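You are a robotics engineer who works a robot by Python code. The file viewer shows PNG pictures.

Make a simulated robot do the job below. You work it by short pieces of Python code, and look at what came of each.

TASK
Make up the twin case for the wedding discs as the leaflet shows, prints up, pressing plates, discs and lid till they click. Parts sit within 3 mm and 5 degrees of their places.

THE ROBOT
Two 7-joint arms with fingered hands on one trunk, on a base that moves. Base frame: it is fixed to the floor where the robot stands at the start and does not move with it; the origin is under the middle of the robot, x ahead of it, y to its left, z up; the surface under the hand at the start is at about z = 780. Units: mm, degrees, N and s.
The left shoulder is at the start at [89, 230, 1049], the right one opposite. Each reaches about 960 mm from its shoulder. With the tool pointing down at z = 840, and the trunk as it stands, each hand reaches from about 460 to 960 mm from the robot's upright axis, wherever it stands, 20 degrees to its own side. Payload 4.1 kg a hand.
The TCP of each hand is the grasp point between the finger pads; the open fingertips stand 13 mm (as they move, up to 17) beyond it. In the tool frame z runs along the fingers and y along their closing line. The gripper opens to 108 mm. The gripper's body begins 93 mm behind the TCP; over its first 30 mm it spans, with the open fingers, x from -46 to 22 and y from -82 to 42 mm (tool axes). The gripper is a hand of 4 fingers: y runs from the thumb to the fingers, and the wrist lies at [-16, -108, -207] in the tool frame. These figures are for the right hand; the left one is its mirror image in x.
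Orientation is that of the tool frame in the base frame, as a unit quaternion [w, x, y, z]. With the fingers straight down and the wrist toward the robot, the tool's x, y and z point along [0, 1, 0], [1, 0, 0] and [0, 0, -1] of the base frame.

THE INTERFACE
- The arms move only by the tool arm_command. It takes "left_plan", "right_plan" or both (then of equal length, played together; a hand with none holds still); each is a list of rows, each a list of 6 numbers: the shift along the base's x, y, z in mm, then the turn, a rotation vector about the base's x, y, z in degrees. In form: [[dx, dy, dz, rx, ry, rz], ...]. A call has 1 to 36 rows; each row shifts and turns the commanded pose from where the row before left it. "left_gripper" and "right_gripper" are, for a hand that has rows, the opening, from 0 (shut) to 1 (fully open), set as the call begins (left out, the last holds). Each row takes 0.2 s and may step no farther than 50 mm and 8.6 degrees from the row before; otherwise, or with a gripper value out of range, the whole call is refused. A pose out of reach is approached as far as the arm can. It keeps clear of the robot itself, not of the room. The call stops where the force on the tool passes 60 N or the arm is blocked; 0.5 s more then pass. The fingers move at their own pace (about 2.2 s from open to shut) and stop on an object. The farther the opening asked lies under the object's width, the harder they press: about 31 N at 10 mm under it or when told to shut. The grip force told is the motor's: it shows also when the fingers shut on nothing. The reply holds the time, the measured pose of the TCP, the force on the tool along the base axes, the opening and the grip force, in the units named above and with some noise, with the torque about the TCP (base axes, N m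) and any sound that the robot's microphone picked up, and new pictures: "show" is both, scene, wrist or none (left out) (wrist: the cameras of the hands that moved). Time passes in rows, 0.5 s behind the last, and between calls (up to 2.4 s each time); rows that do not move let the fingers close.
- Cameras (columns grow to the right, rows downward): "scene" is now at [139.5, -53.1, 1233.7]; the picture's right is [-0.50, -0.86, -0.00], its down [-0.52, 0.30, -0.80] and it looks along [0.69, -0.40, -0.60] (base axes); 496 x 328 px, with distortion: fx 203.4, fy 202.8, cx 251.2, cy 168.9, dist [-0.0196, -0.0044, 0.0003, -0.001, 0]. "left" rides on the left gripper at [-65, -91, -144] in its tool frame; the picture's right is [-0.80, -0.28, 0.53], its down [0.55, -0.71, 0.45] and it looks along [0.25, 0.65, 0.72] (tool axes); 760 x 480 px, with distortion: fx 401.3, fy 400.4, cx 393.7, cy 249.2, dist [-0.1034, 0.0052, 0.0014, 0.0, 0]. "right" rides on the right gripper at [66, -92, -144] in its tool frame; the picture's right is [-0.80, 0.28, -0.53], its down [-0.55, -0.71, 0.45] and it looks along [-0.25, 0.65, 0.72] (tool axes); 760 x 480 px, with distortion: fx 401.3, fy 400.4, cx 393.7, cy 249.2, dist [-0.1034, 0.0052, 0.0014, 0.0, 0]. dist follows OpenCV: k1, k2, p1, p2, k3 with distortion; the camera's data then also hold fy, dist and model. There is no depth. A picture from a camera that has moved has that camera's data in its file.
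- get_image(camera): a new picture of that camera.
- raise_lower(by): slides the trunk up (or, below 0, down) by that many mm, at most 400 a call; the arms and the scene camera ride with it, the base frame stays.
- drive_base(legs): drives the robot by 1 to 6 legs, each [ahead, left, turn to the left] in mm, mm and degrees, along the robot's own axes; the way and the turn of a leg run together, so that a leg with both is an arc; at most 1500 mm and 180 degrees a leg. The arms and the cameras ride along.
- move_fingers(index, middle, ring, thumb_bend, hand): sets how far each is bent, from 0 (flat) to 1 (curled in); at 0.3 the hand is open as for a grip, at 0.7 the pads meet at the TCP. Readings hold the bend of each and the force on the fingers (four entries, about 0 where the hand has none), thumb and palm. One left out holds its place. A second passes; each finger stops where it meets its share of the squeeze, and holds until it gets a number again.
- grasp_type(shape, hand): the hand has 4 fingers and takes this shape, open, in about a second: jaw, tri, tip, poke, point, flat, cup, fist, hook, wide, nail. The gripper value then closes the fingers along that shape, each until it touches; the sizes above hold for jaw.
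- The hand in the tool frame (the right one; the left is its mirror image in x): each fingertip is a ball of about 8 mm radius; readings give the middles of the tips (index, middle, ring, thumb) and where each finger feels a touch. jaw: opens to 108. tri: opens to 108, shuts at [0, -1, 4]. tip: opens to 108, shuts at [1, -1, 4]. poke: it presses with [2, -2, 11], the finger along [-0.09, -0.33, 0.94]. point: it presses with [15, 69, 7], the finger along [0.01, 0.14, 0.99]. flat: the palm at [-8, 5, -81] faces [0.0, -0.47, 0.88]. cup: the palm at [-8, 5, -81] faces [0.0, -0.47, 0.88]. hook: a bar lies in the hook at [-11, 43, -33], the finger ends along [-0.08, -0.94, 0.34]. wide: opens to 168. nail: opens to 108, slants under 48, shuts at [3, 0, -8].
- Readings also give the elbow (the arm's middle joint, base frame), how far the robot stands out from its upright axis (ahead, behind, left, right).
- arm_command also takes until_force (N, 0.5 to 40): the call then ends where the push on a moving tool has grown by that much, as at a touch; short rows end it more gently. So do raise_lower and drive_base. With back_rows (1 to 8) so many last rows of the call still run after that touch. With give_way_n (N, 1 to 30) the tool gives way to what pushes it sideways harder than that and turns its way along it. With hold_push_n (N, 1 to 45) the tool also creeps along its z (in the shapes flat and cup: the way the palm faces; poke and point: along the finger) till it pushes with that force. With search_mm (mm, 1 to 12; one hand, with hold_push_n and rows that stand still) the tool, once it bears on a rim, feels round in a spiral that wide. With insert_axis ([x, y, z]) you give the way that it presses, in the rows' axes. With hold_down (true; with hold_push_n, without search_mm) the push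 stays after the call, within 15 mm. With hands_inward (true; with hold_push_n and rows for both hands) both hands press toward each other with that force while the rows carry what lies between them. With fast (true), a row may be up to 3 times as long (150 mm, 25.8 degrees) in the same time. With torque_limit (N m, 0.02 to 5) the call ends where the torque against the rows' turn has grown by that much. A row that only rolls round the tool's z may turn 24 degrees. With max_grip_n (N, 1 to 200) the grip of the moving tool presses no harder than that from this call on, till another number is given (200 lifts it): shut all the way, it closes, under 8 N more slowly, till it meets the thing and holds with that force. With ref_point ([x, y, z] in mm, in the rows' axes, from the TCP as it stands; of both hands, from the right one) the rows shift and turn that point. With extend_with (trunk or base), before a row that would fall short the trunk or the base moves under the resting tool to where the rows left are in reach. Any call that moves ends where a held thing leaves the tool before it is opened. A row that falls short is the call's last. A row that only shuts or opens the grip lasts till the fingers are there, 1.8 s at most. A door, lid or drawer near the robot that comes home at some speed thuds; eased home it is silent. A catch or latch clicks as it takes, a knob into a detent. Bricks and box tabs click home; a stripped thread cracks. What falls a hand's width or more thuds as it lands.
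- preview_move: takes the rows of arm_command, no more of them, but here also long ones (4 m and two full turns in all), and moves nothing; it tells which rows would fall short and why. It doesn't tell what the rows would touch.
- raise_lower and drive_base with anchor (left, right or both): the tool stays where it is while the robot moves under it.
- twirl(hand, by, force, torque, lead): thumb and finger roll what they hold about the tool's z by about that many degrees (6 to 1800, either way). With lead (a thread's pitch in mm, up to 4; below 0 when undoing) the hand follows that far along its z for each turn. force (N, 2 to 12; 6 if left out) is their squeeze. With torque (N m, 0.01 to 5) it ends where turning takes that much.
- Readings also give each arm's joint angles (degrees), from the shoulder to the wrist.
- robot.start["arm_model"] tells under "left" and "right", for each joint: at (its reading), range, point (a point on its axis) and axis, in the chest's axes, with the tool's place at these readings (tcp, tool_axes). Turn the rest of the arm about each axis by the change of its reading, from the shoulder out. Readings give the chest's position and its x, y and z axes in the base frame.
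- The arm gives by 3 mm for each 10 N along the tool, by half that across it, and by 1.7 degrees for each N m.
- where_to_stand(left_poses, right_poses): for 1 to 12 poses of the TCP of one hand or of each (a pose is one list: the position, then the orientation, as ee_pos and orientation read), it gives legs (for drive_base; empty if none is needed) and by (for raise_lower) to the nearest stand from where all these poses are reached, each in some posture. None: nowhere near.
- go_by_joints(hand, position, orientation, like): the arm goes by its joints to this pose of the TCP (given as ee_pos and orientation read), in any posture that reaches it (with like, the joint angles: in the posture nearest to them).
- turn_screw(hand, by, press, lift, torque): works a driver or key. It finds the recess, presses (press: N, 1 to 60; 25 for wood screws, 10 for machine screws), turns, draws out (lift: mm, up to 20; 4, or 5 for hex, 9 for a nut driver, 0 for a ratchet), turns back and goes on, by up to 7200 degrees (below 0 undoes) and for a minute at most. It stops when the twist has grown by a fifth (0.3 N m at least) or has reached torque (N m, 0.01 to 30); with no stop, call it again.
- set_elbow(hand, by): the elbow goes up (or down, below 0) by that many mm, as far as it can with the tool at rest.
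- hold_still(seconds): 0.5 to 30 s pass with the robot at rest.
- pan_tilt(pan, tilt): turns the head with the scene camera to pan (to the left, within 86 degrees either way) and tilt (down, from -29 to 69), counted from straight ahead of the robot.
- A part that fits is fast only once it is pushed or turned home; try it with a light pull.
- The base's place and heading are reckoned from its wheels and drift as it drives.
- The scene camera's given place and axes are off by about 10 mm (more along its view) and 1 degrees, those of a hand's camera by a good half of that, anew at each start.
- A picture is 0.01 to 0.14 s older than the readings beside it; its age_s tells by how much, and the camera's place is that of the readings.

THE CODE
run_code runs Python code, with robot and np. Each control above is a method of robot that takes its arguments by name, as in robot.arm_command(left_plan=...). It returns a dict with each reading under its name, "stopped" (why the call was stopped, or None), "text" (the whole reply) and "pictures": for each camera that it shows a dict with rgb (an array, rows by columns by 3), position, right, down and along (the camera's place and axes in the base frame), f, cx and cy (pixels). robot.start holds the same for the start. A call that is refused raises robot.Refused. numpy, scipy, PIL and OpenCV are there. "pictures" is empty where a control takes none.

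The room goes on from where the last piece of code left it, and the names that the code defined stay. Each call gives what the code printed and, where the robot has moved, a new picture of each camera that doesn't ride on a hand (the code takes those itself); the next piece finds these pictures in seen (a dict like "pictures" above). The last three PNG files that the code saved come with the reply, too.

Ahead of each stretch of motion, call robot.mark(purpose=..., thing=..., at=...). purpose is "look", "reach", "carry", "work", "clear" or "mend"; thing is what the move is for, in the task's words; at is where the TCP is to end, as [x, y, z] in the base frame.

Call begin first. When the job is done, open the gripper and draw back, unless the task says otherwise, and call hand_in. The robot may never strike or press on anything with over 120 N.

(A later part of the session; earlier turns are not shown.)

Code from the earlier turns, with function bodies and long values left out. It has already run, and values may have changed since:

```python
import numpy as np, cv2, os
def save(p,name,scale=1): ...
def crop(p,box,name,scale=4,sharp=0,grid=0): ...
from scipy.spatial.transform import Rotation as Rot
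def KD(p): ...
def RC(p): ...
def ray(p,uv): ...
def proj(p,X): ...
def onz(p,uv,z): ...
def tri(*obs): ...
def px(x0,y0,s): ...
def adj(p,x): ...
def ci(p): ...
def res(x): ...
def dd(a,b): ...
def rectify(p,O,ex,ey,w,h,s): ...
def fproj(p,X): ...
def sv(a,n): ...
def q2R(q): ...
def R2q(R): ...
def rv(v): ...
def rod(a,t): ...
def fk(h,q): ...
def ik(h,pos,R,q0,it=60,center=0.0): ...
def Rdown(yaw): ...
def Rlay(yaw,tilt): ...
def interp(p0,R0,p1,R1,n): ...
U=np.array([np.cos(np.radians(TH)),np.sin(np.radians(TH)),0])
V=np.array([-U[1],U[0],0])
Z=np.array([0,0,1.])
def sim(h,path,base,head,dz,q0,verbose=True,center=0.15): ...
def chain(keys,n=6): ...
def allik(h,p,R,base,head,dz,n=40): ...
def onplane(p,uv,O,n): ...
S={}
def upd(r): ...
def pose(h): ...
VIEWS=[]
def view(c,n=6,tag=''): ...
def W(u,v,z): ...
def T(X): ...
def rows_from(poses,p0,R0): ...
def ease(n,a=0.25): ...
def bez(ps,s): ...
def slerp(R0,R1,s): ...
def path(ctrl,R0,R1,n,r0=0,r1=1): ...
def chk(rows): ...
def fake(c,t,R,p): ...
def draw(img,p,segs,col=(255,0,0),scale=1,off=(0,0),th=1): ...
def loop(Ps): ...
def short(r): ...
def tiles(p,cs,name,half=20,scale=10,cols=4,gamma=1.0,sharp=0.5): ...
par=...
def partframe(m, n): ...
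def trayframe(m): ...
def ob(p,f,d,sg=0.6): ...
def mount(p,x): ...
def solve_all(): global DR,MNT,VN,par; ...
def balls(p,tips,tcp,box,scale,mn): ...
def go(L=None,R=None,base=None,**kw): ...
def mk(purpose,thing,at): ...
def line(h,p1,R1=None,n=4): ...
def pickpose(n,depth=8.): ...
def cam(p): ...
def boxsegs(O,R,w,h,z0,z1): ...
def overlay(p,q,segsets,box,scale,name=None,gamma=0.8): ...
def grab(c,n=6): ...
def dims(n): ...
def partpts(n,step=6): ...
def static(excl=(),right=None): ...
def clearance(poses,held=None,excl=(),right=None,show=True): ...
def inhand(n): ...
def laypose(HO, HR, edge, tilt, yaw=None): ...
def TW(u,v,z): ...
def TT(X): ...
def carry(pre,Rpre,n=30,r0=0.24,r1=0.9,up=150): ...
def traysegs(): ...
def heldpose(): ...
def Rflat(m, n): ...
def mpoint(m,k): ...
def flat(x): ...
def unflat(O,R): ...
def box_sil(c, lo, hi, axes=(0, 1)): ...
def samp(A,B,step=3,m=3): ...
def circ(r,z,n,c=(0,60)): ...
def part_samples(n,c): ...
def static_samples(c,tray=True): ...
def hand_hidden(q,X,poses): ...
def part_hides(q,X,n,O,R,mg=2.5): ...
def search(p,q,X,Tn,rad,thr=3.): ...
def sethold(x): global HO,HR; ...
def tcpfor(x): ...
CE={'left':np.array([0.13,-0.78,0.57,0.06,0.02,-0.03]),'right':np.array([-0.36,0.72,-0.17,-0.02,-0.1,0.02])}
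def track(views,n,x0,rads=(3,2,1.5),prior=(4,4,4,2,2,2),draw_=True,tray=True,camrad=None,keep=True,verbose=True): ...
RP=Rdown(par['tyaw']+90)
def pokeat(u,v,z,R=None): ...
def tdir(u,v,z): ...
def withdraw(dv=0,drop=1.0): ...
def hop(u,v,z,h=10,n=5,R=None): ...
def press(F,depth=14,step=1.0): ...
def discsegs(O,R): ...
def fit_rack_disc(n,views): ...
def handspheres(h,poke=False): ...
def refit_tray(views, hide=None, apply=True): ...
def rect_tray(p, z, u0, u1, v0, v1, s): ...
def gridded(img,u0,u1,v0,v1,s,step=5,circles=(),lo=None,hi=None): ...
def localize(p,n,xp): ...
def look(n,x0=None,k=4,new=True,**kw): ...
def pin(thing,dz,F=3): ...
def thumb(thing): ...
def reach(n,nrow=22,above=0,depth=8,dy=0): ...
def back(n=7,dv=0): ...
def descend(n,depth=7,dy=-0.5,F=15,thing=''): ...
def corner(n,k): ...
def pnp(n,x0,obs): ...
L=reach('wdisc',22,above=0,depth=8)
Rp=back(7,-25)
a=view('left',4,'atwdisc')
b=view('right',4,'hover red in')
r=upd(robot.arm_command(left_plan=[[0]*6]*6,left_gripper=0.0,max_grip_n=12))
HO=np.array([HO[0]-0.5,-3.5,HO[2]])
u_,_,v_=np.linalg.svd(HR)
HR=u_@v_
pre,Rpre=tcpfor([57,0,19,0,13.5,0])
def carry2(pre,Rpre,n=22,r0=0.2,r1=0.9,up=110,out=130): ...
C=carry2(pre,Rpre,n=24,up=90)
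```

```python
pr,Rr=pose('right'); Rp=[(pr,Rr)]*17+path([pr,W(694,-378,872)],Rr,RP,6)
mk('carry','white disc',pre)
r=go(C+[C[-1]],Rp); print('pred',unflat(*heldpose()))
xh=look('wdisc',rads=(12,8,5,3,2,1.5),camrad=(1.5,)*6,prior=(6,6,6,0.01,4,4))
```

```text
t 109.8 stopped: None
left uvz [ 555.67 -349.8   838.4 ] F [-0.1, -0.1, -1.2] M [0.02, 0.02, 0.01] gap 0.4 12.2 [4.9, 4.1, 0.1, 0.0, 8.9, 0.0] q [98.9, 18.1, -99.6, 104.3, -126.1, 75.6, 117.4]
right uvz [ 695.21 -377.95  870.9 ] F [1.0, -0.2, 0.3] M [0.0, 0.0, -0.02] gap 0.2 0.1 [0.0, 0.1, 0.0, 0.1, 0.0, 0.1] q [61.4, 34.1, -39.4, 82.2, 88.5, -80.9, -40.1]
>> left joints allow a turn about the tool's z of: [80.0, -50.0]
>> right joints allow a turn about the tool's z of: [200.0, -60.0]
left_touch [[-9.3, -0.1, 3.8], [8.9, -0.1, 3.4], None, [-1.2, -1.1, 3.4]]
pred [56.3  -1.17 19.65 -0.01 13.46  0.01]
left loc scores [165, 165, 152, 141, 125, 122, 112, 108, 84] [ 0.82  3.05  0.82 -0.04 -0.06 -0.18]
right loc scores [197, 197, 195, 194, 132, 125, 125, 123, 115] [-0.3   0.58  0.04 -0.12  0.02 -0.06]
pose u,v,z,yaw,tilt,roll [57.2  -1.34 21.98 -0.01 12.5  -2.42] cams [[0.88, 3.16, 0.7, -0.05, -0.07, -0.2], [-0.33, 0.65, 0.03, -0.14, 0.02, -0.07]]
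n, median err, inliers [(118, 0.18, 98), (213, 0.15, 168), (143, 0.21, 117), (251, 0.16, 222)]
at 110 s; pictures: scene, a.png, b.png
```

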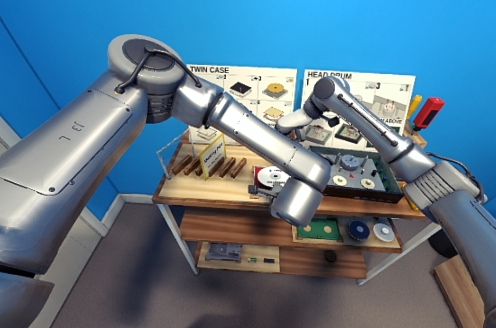

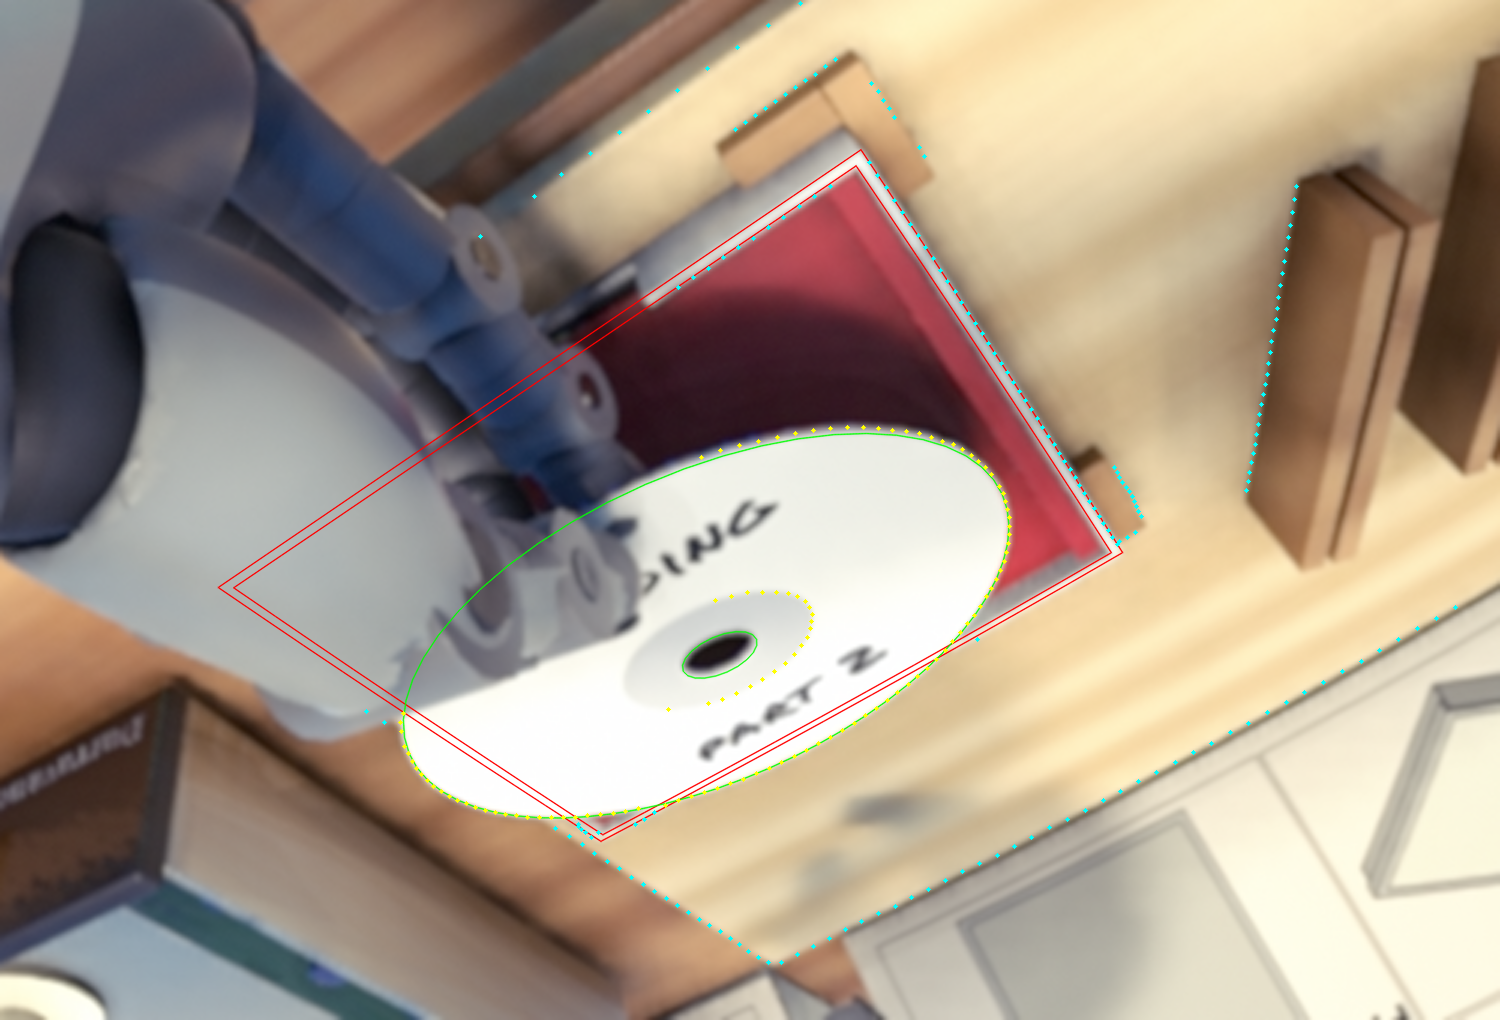

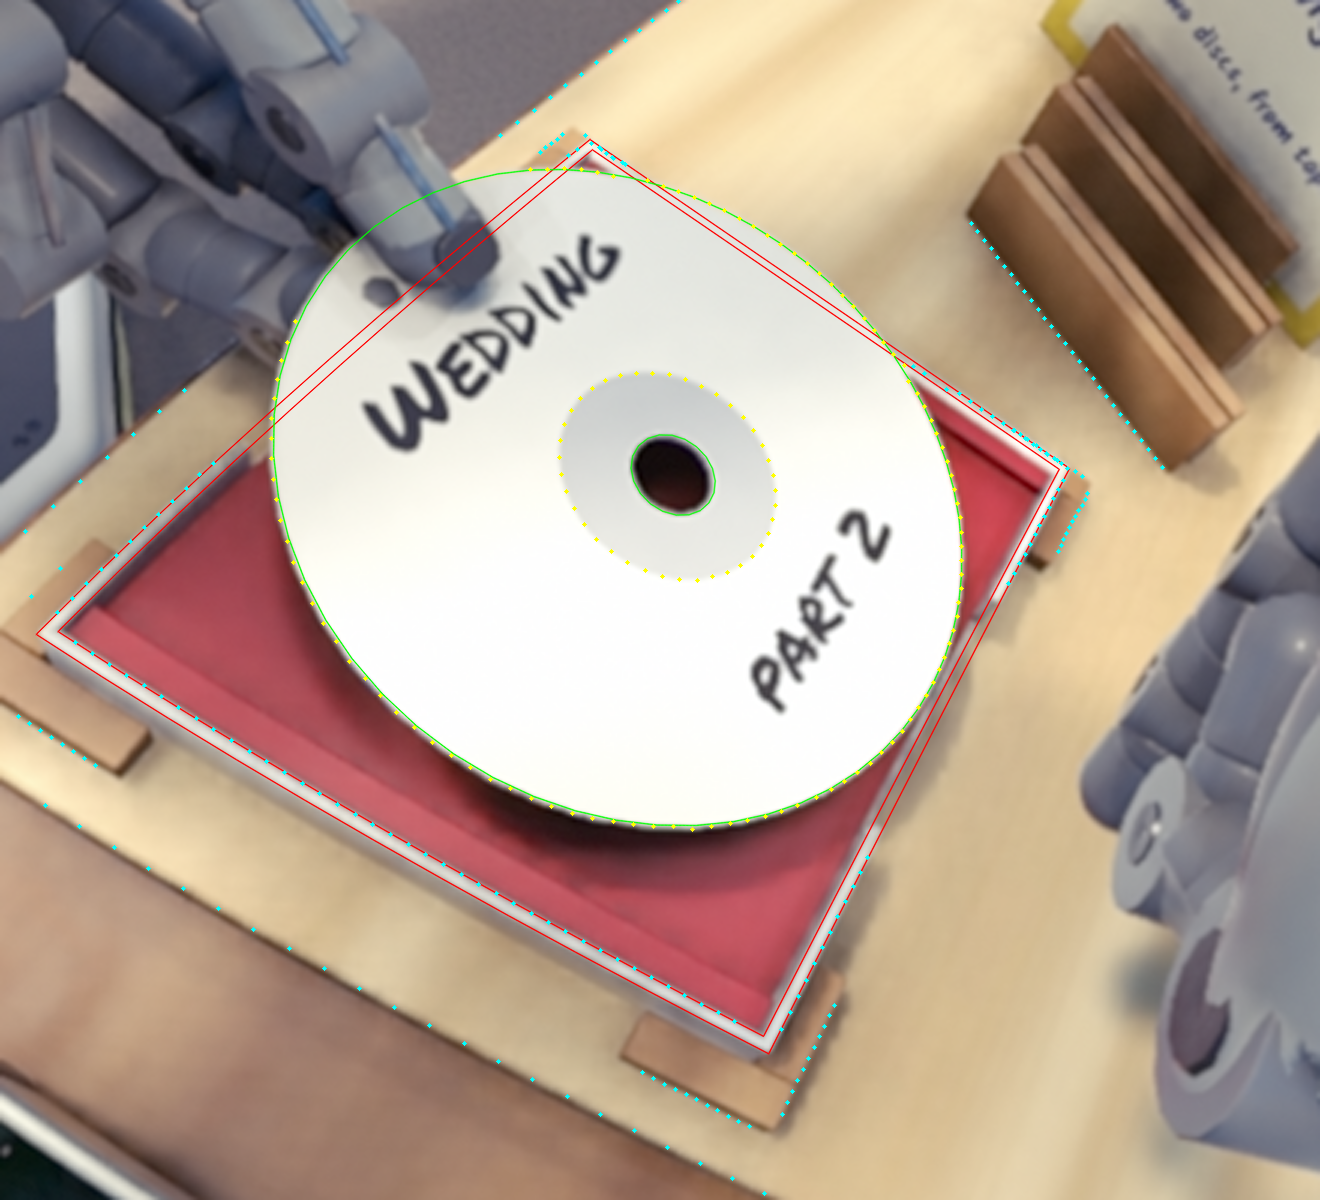

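```python
sethold(xh)
t,R=tcpfor([59.8,0,9.3,0,12.8,0]); print(TT(t))
pr,Rr=pose('right'); g,_=pokeat(46,1.5,18.5)
mk('carry','white disc',t)
r=go(line('left',t,R,5)+[(t,R)]*2,path([pr,g+Z*30,g],Rr,RP,7)); print('pred',unflat(*heldpose()))
xh=look('wdisc',rads=(5,3,2,1.5),camrad=(1.5,)*4,prior=(4,4,4,0.01,3,3))
```

```text
[-51.94   0.07  34.04]
t 111.7 stopped: None
left uvz [ 558.33 -349.3   828.2 ] F [-0.9, -0.9, 2.3] M [0.02, 0.06, 0.0] gap 0.4 12.3 [5.0, 8.1, 0.0, 0.0, 9.6, 0.0] q [98.1, 17.0, -100.6, 102.4, -125.9, 75.6, 115.5]
right uvz [ 660.6  -346.53  823.1 ] F [-0.8, 0.2, 0.6] M [0.03, -0.01, 0.01] gap 0.2 0.0 [0.0, 0.0, 0.1, 0.1, 0.0, 0.1] q [56.0, 32.3, -42.0, 89.0, 83.6, -76.5, -35.8]
>> left joints allow a turn about the tool's z of: [80.0, -50.0]
>> right joints allow a turn about the tool's z of: [60.0, -80.0]
left_touch [[-9.5, 0.0, 3.7], [9.0, -1.2, 2.3], None, [-1.0, -1.6, 3.2]]
pred [59.69 -1.19 11.   -0.17 12.9  -0.29]
left loc scores [154, 151, 147, 138, 138, 129, 113, 109, 97] [ 0.42  2.96  1.82 -0.12  0.05 -0.17]
right loc scores [132, 132, 132, 109, 72, 71, 71, 69, 68] [-0.24  1.42 -0.25 -0.04 -0.09 -0.12]
pose u,v,z,yaw,tilt,roll [59.07 -1.35 10.47 -0.17 12.7  -1.07] cams [[0.28, 3.14, 1.93, -0.08, 0.06, -0.25], [-0.29, 1.46, -0.3, -0.03, -0.11, -0.13]]
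n, median err, inliers [(114, 0.32, 78), (229, 0.22, 170), (125, 0.29, 97), (167, 0.12, 149)]
at 112 s; pictures: scene, a.png, b.png
```

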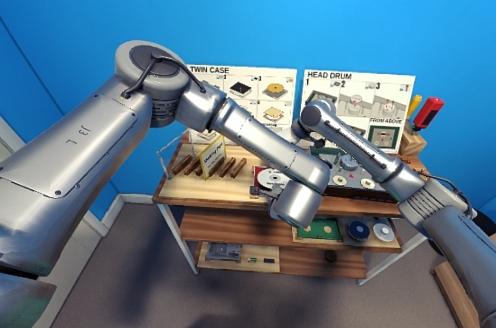

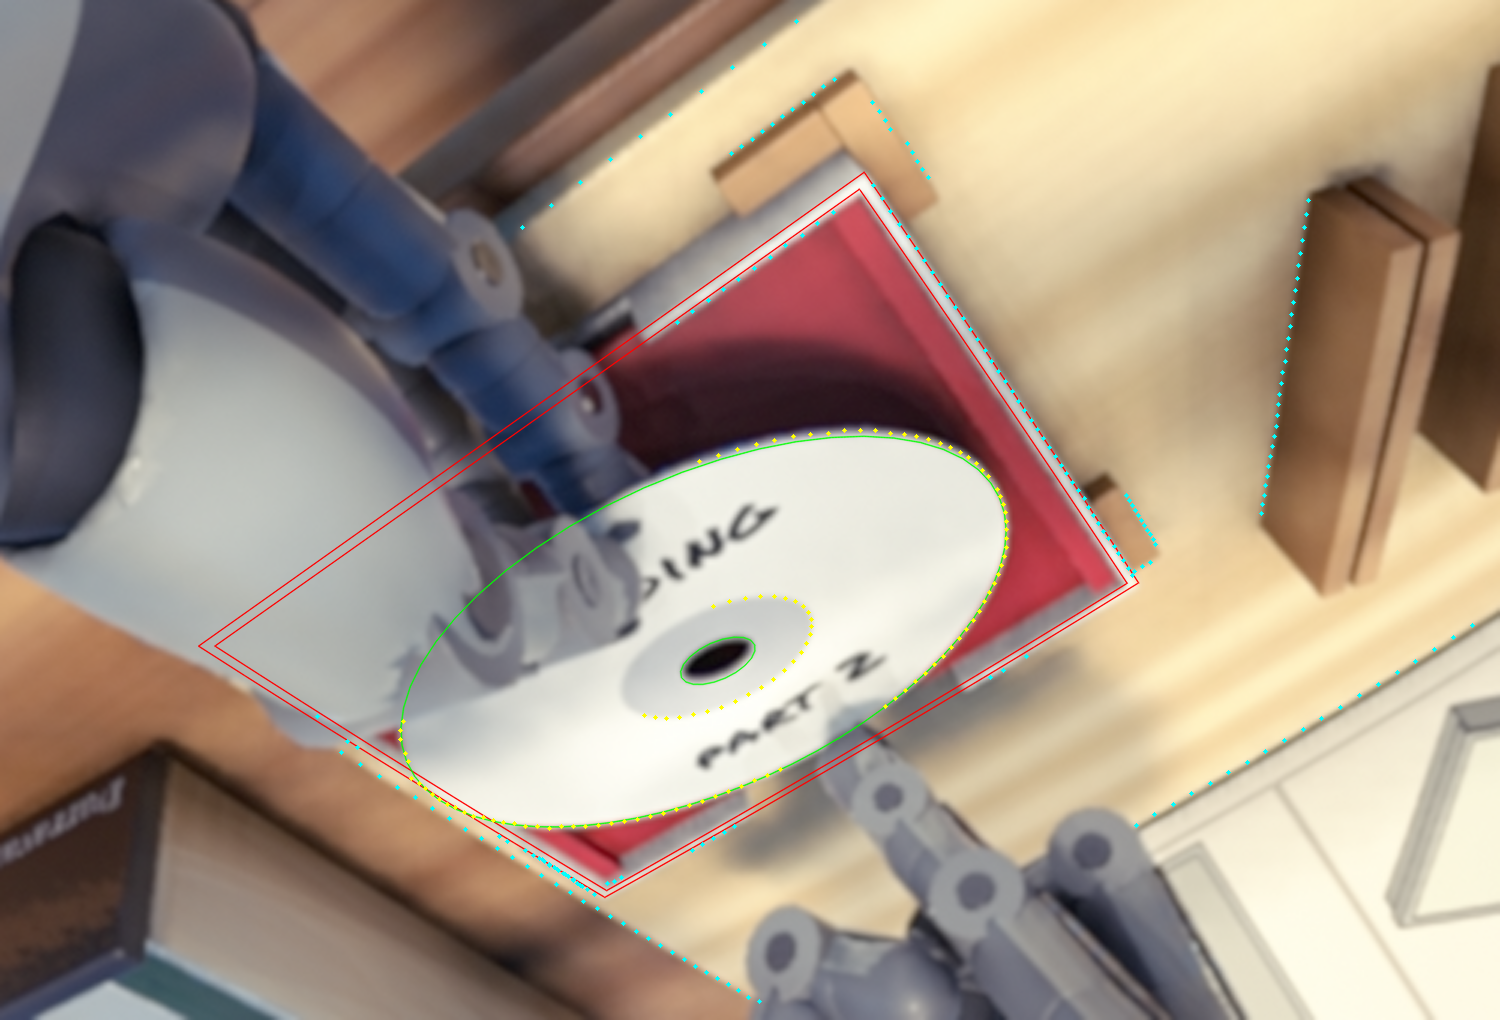

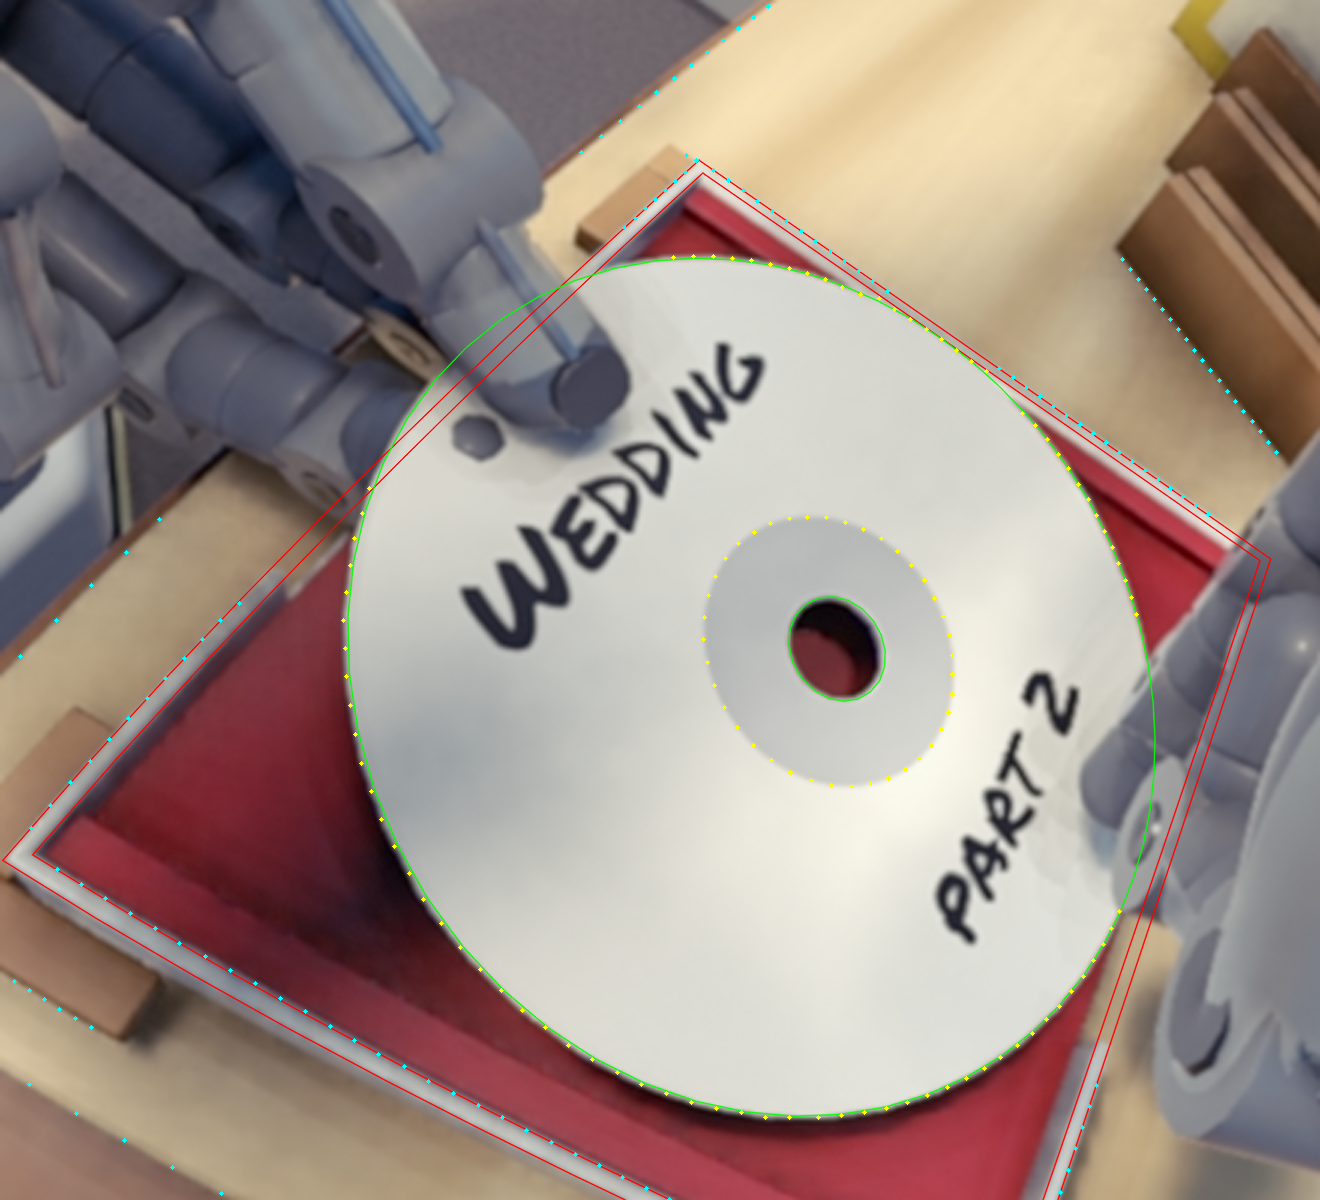

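```python
x0=unflat(*heldpose())
t,R=tcpfor(x0+[0.9,1.1,-1.4,0.1,1.7,0.2]); print(TT(t)); mk('carry','white disc',t)
r=go(line('left',t,R,2)+[(t,R)]); print('pred',unflat(*heldpose()))
xh=look('wdisc',rads=(5,3,2,1.5),camrad=(1.5,)*4,prior=(4,4,4,0.01,3,3),draw_=False)
```

```text
[-50.31   0.12  37.84]
t 112.8 stopped: None
left uvz [ 561.78 -349.82  828.9 ] F [-0.1, 0.4, 0.4] M [0.05, 0.01, -0.01] gap 0.4 12.0 [4.8, 4.0, 0.0, 0.0, 8.9, 0.0] q [98.2, 17.6, -100.1, 101.7, -123.8, 74.9, 113.4]
right uvz [ 660.67 -346.41  823.3 ] F [0.0, 0.3, 0.8] M [-0.04, -0.01, 0.0] gap 0.2 0.1 [0.0, 0.0, 0.0, 0.1, 0.1, 0.0] q [56.0, 32.4, -42.0, 89.1, 83.6, -76.5, -35.8]
>> left joints allow a turn about the tool's z of: [90.0, -60.0]
left_touch [[-9.8, -0.8, 4.0], [9.1, 0.2, 2.6], None, [-1.4, -0.7, 2.5]]
pred [62.48 -1.18  8.9   0.11 14.34  0.14]
left loc scores [159, 158, 151, 146, 146, 139, 135, 114, 92] [-0.52  1.82  1.38 -0.09  0.11 -0.1 ]
right loc scores [130, 129, 129, 109, 106, 71, 70, 66, 54] [-0.24  1.39 -0.28 -0.   -0.11 -0.13]
pose u,v,z,yaw,tilt,roll [60.72  2.31 10.14  0.11 13.81  1.81] cams [[-0.66, 1.92, 1.44, -0.06, 0.11, -0.16], [-0.28, 1.41, -0.29, -0.0, -0.12, -0.13]]
n, median err, inliers [(115, 0.35, 81), (232, 0.22, 169), (125, 0.21, 107), (151, 0.11, 137)]
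at 113 s; pictures: scene
```

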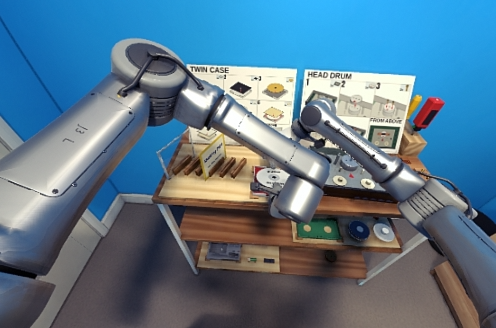

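```python
xh=track(VIEWS[-2:],'wdisc',xh,rads=(3,2,1.5),camrad=(1.5,)*3,prior=(4,4,4,0.01,3,3))
```

```text
pose u,v,z,yaw,tilt,roll [60.69  2.34 10.03  0.11 13.8   1.86] cams [[-0.74, 1.95, 1.41, -0.01, 0.1, -0.22], [-0.35, 1.42, -0.35, 0.0, -0.14, -0.13]]
n, median err, inliers [(115, 0.32, 82), (243, 0.21, 166), (125, 0.21, 105), (151, 0.12, 136)]
at 113 s; pictures: a.png, b.png
```

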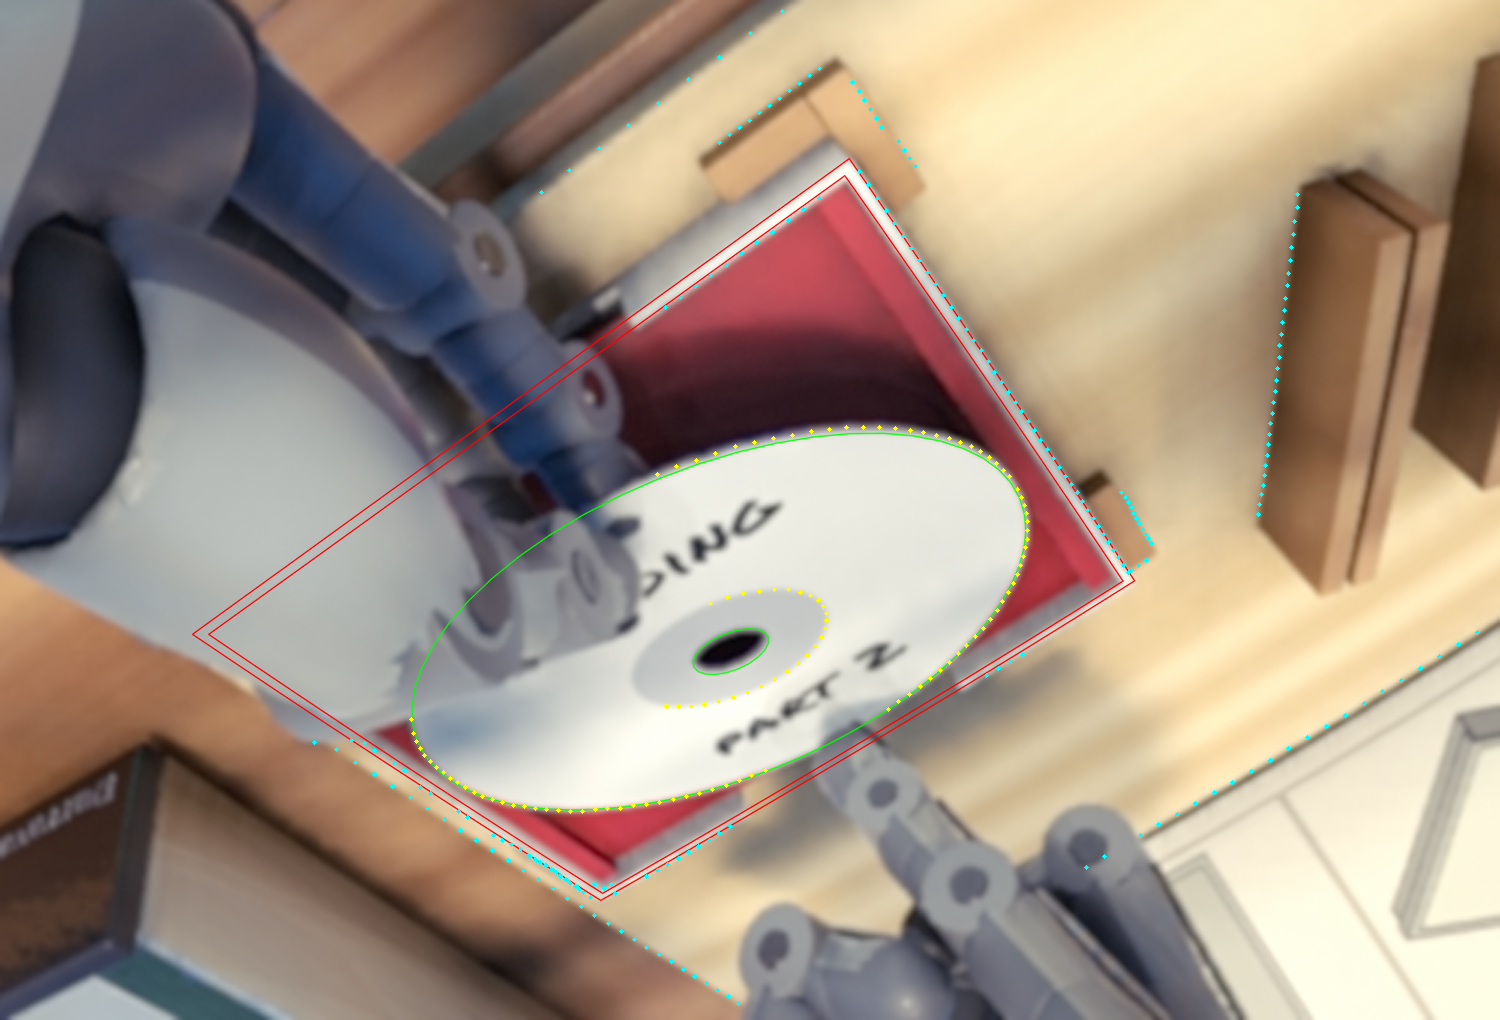

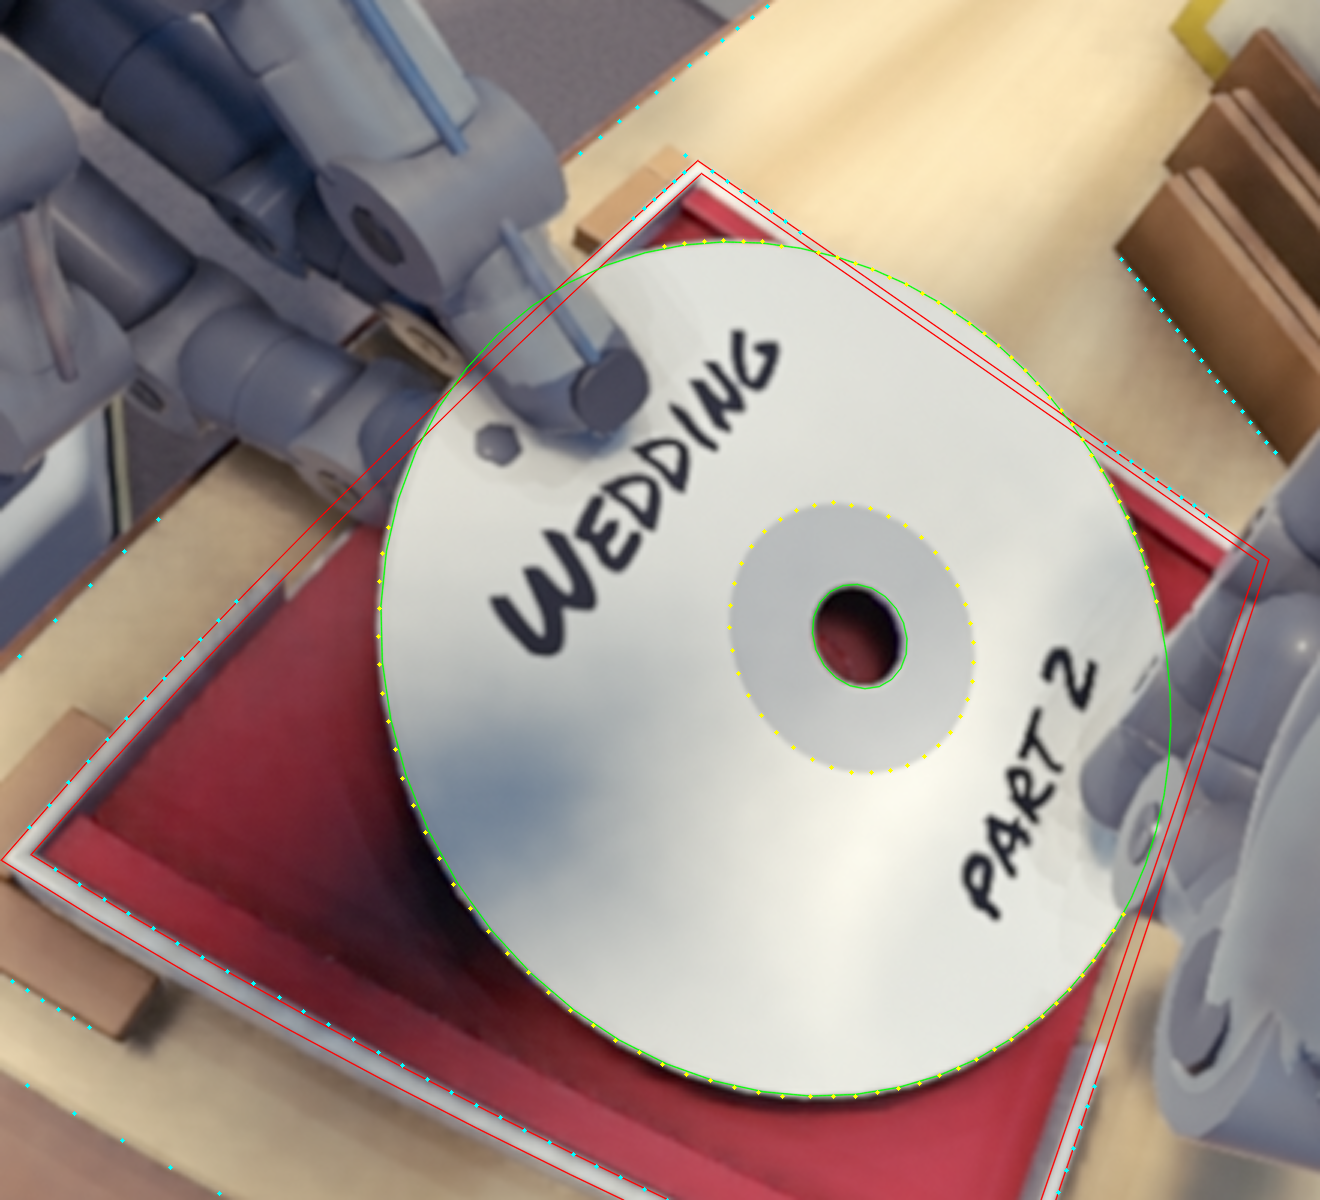

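```python
sethold(xh)
t,R=tcpfor([60.2,0.1,9.9,0.11,13.9,0.5]); print(TT(t)); mk('carry','white disc',t)
r=go(line('left',t,R,2)+[(t,R)]); print('pred',unflat(*heldpose()))
xh=look('wdisc',rads=(5,3,2,1.5),camrad=(1.5,)*4,prior=(4,4,4,0.01,3,3),draw_=False)
```

```text
[-48.98  -3.57  36.77]
t 113.9 stopped: None
left uvz [ 559.22 -348.75  829.4 ] F [0.1, 0.8, 0.0] M [-0.02, 0.03, 0.01] gap 0.5 11.9 [5.0, 4.0, 0.0, 0.0, 8.8, 0.1] q [97.9, 17.9, -99.7, 102.1, -124.3, 74.7, 114.4]
right uvz [ 660.77 -346.38  823.2 ] F [-0.5, 0.8, -0.3] M [-0.02, 0.02, 0.03] gap 0.2 0.0 [0.1, 0.0, 0.0, 0.0, 0.1, 0.0] q [56.0, 32.4, -42.0, 89.1, 83.6, -76.5, -35.8]
>> left joints allow a turn about the tool's z of: [90.0, -60.0]
left_touch [[-9.8, 0.0, 3.5], [9.0, 0.7, 2.9], None, [-0.2, -0.5, 3.2]]
pred [58.07  3.61 10.3   0.21 13.89  0.59]
left loc scores [161, 159, 159, 157, 154, 152, 138, 138, 131] [ 0.62  1.02  1.66 -0.09  0.16 -0.13]
right loc scores [121, 121, 121, 99, 67, 66, 65, 60, 48] [-0.32  1.37 -0.28 -0.01 -0.1  -0.13]
pose u,v,z,yaw,tilt,roll [59.32  1.12  9.98  0.21 13.89  1.14] cams [[0.5, 1.17, 1.8, -0.03, 0.18, -0.22], [-0.32, 1.4, -0.25, -0.01, -0.11, -0.13]]
n, median err, inliers [(114, 0.31, 82), (231, 0.24, 178), (125, 0.21, 103), (152, 0.12, 138)]
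at 114 s; pictures: scene
```

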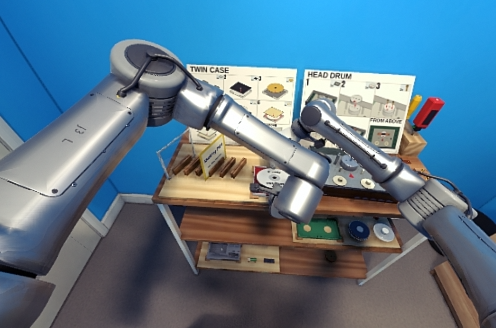

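```python
d=tdir(0.8,-0.9,0); mk('carry','white disc',pose('left')[0]+d)
r=upd(robot.arm_command(left_plan=[[float(x) for x in d]+[0,0,0],[0]*6])); short(r)
xh=look('wdisc',x0=xh+[0.8,-0.9,0,0,0,0],rads=(4,3,2,1.5),camrad=(1.5,)*4,prior=(4,4,4,0.01,3,3),draw_=False)
if abs(xh[0]-60.2)<1.0 and abs(xh[1])<1.0:
    r=pin('white disc',4.0); r=thumb('white disc')
    xh=look('wdisc',x0=xh+[-0.3,0,-1.3,0,1.3,0],rads=(5,3,2,1.5),camrad=(1.5,)*4,prior=(4,4,4,0.01,3,3),draw_=False)
```

```text
t 114.8 stopped: None
left uvz [ 560.54 -350.98  828.4 ] F [0.3, -0.6, -0.2] M [0.01, 0.01, 0.0] gap 0.2 12.4 [4.9, 4.6, 0.1, 0.0, 9.0, 0.0] q [97.8, 17.7, -99.7, 101.6, -124.3, 74.6, 114.2]
right uvz [ 660.77 -346.38  823.2 ] F [-0.1, 0.1, 0.0] M [0.02, -0.01, -0.01] gap 0.2 0.1 [0.0, 0.1, 0.1, 0.0, 0.1, 0.1] q [56.0, 32.4, -42.0, 89.1, 83.6, -76.5, -35.8]
>> left joints allow a turn about the tool's z of: [90.0, -60.0]
left_touch [[-10.5, 0.4, 3.2], [8.7, 0.0, 2.8], None, [-1.4, -1.0, 2.5]]
left loc scores [159, 156, 153, 152, 149, 144, 139, 115, 75] [ 0.44  1.54  0.83 -0.09  0.15 -0.13]
right loc scores [125, 125, 124, 99, 71, 70, 68, 64, 64] [-0.34  1.32 -0.25  0.   -0.09 -0.13]
pose u,v,z,yaw,tilt,roll [60.58 -0.79  9.85  0.21 13.61  0.97] cams [[0.37, 1.63, 0.99, -0.06, 0.18, -0.2], [-0.37, 1.37, -0.27, 0.0, -0.11, -0.13]]
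n, median err, inliers [(107, 0.34, 74), (226, 0.24, 177), (126, 0.24, 102), (158, 0.13, 142)]
t 116.3 stopped: None
left uvz [ 560.49 -350.79  828.3 ] F [-0.1, -0.1, 1.0] M [0.01, 0.02, -0.02] gap 0.3 11.8 [5.3, 4.7, 0.0, 0.1, 9.0, 0.0] q [97.8, 17.7, -99.7, 101.6, -124.3, 74.6, 114.2]
right uvz [ 660.3  -347.34  817.7 ] F [1.0, 0.8, 2.3] M [0.07, -0.02, 0.04] gap 0.2 0.1 [2.6, 0.0, 0.0, 0.0, 0.0, 0.0] q [55.6, 32.2, -42.1, 88.6, 83.5, -76.2, -36.4]
>> right joints allow a turn about the tool's z of: [60.0, -80.0]
left_touch [[-10.0, -0.5, 2.8], [9.4, -0.2, 2.6], None, [-1.0, -1.7, 2.3]]
right_touch [[4.6, 3.2, 11.8], None, None, None]
tip [46.54  2.26 13.63]
t 117.3 stopped: None
left uvz [ 560.39 -350.81  828.5 ] F [-0.1, 0.3, -1.2] M [-0.03, -0.01, 0.03] gap 11.7 0.8 [0.4, 0.8, 0.0, 0.1, 0.1, 0.0] q [97.8, 17.7, -99.7, 101.6, -124.3, 74.6, 114.2]
right uvz [ 660.45 -347.51  817.8 ] F [0.7, 1.1, 3.0] M [0.0, 0.0, 0.01] gap 0.2 0.2 [3.1, 0.0, 0.1, 0.1, 0.1, 0.1] q [55.6, 32.2, -42.1, 88.7, 83.4, -76.2, -36.4]
left_touch [[-10.4, -0.7, 4.0], [7.8, 29.0, -0.6], None, None]
right_touch [[4.7, 4.0, 11.7], None, None, None]
left loc scores [155, 152, 149, 148, 138, 135, 127, 124, 75] [ 0.03  1.77  0.45  0.03  0.06 -0.28]
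right loc scores [126, 126, 103, 95, 91, 88, 71, 68, 63] [-0.28  0.83 -0.09 -0.01 -0.14 -0.11]
pose u,v,z,yaw,tilt,roll [60.48 -0.67  9.27  0.21 14.41  0.19] cams [[0.13, 1.83, 0.58, 0.02, 0.09, -0.31], [-0.43, 0.87, -0.21, 0.0, -0.18, -0.11]]
n, median err, inliers [(111, 0.26, 78), (239, 0.26, 177), (126, 0.25, 93), (156, 0.13, 138)]
at 117 s; pictures: scene
```

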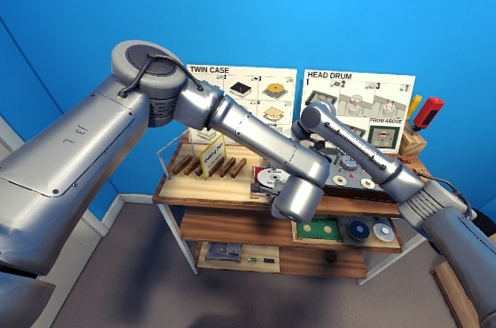

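```python
def withdraw2(dv=0,drop=1.0):
    t,R=pose('left')
    offs=[(-3,0),(-6,0.3),(-9,1.5),(-12,3.5),(-15,5.5),(-18,7),(-21,8),(-25,8.5),(-31,8),(-39,6),(-47,2)]
    return [(t+tdir(u,dv*min(1,-u/8),-d*drop),R) for u,d in offs]
L=withdraw2(0.3); mk('clear','white disc',L[-1][0])
r=go(L)
xh=look('wdisc',x0=[60.2,-0.2,8.9,0,0.5,0],rads=(5,3,2,1.5),camrad=(1.5,)*4,prior=(4,4,4,0.01,3,3))
```

```text
t 120.0 stopped: None
left uvz [ 514.63 -350.03  827.7 ] F [-0.2, 0.2, -0.5] M [-0.01, 0.01, 0.0] gap 11.4 0.0 [0.0, 0.0, 0.0, 0.0, 0.1, 0.1] q [98.0, 15.6, -99.4, 108.1, -125.2, 79.3, 121.2]
right uvz [ 661.1  -348.78  814.1 ] F [-0.6, 0.1, 1.9] M [0.01, 0.04, -0.01] gap 0.2 0.1 [1.8, 0.0, 0.0, 0.0, 0.1, 0.0] q [55.3, 32.2, -42.2, 88.4, 83.3, -75.9, -36.8]
>> left joints allow a turn about the tool's z of: [80.0, -50.0]
right_touch [[5.0, 3.3, 10.8], None, None, None]
left loc scores [168, 167, 165, 161, 160, 156, 111, 110, 104] [ 0.81  2.91  0.92 -0.13 -0.08 -0.17]
right loc scores [171, 140, 123, 101, 95, 93, 86, 48, 46] [-0.06  2.15  0.98 -0.03 -0.09 -0.14]
pose u,v,z,yaw,tilt,roll [60.12 -0.42  9.84  0.    1.24  0.14] cams [[0.68, 3.17, 0.93, -0.13, -0.09, -0.24], [-0.1, 2.19, 0.99, -0.04, -0.11, -0.14]]
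n, median err, inliers [(126, 0.15, 95), (257, 0.24, 176), (143, 0.22, 111), (204, 0.12, 183)]
at 120 s; pictures: scene, a.png, b.png
```

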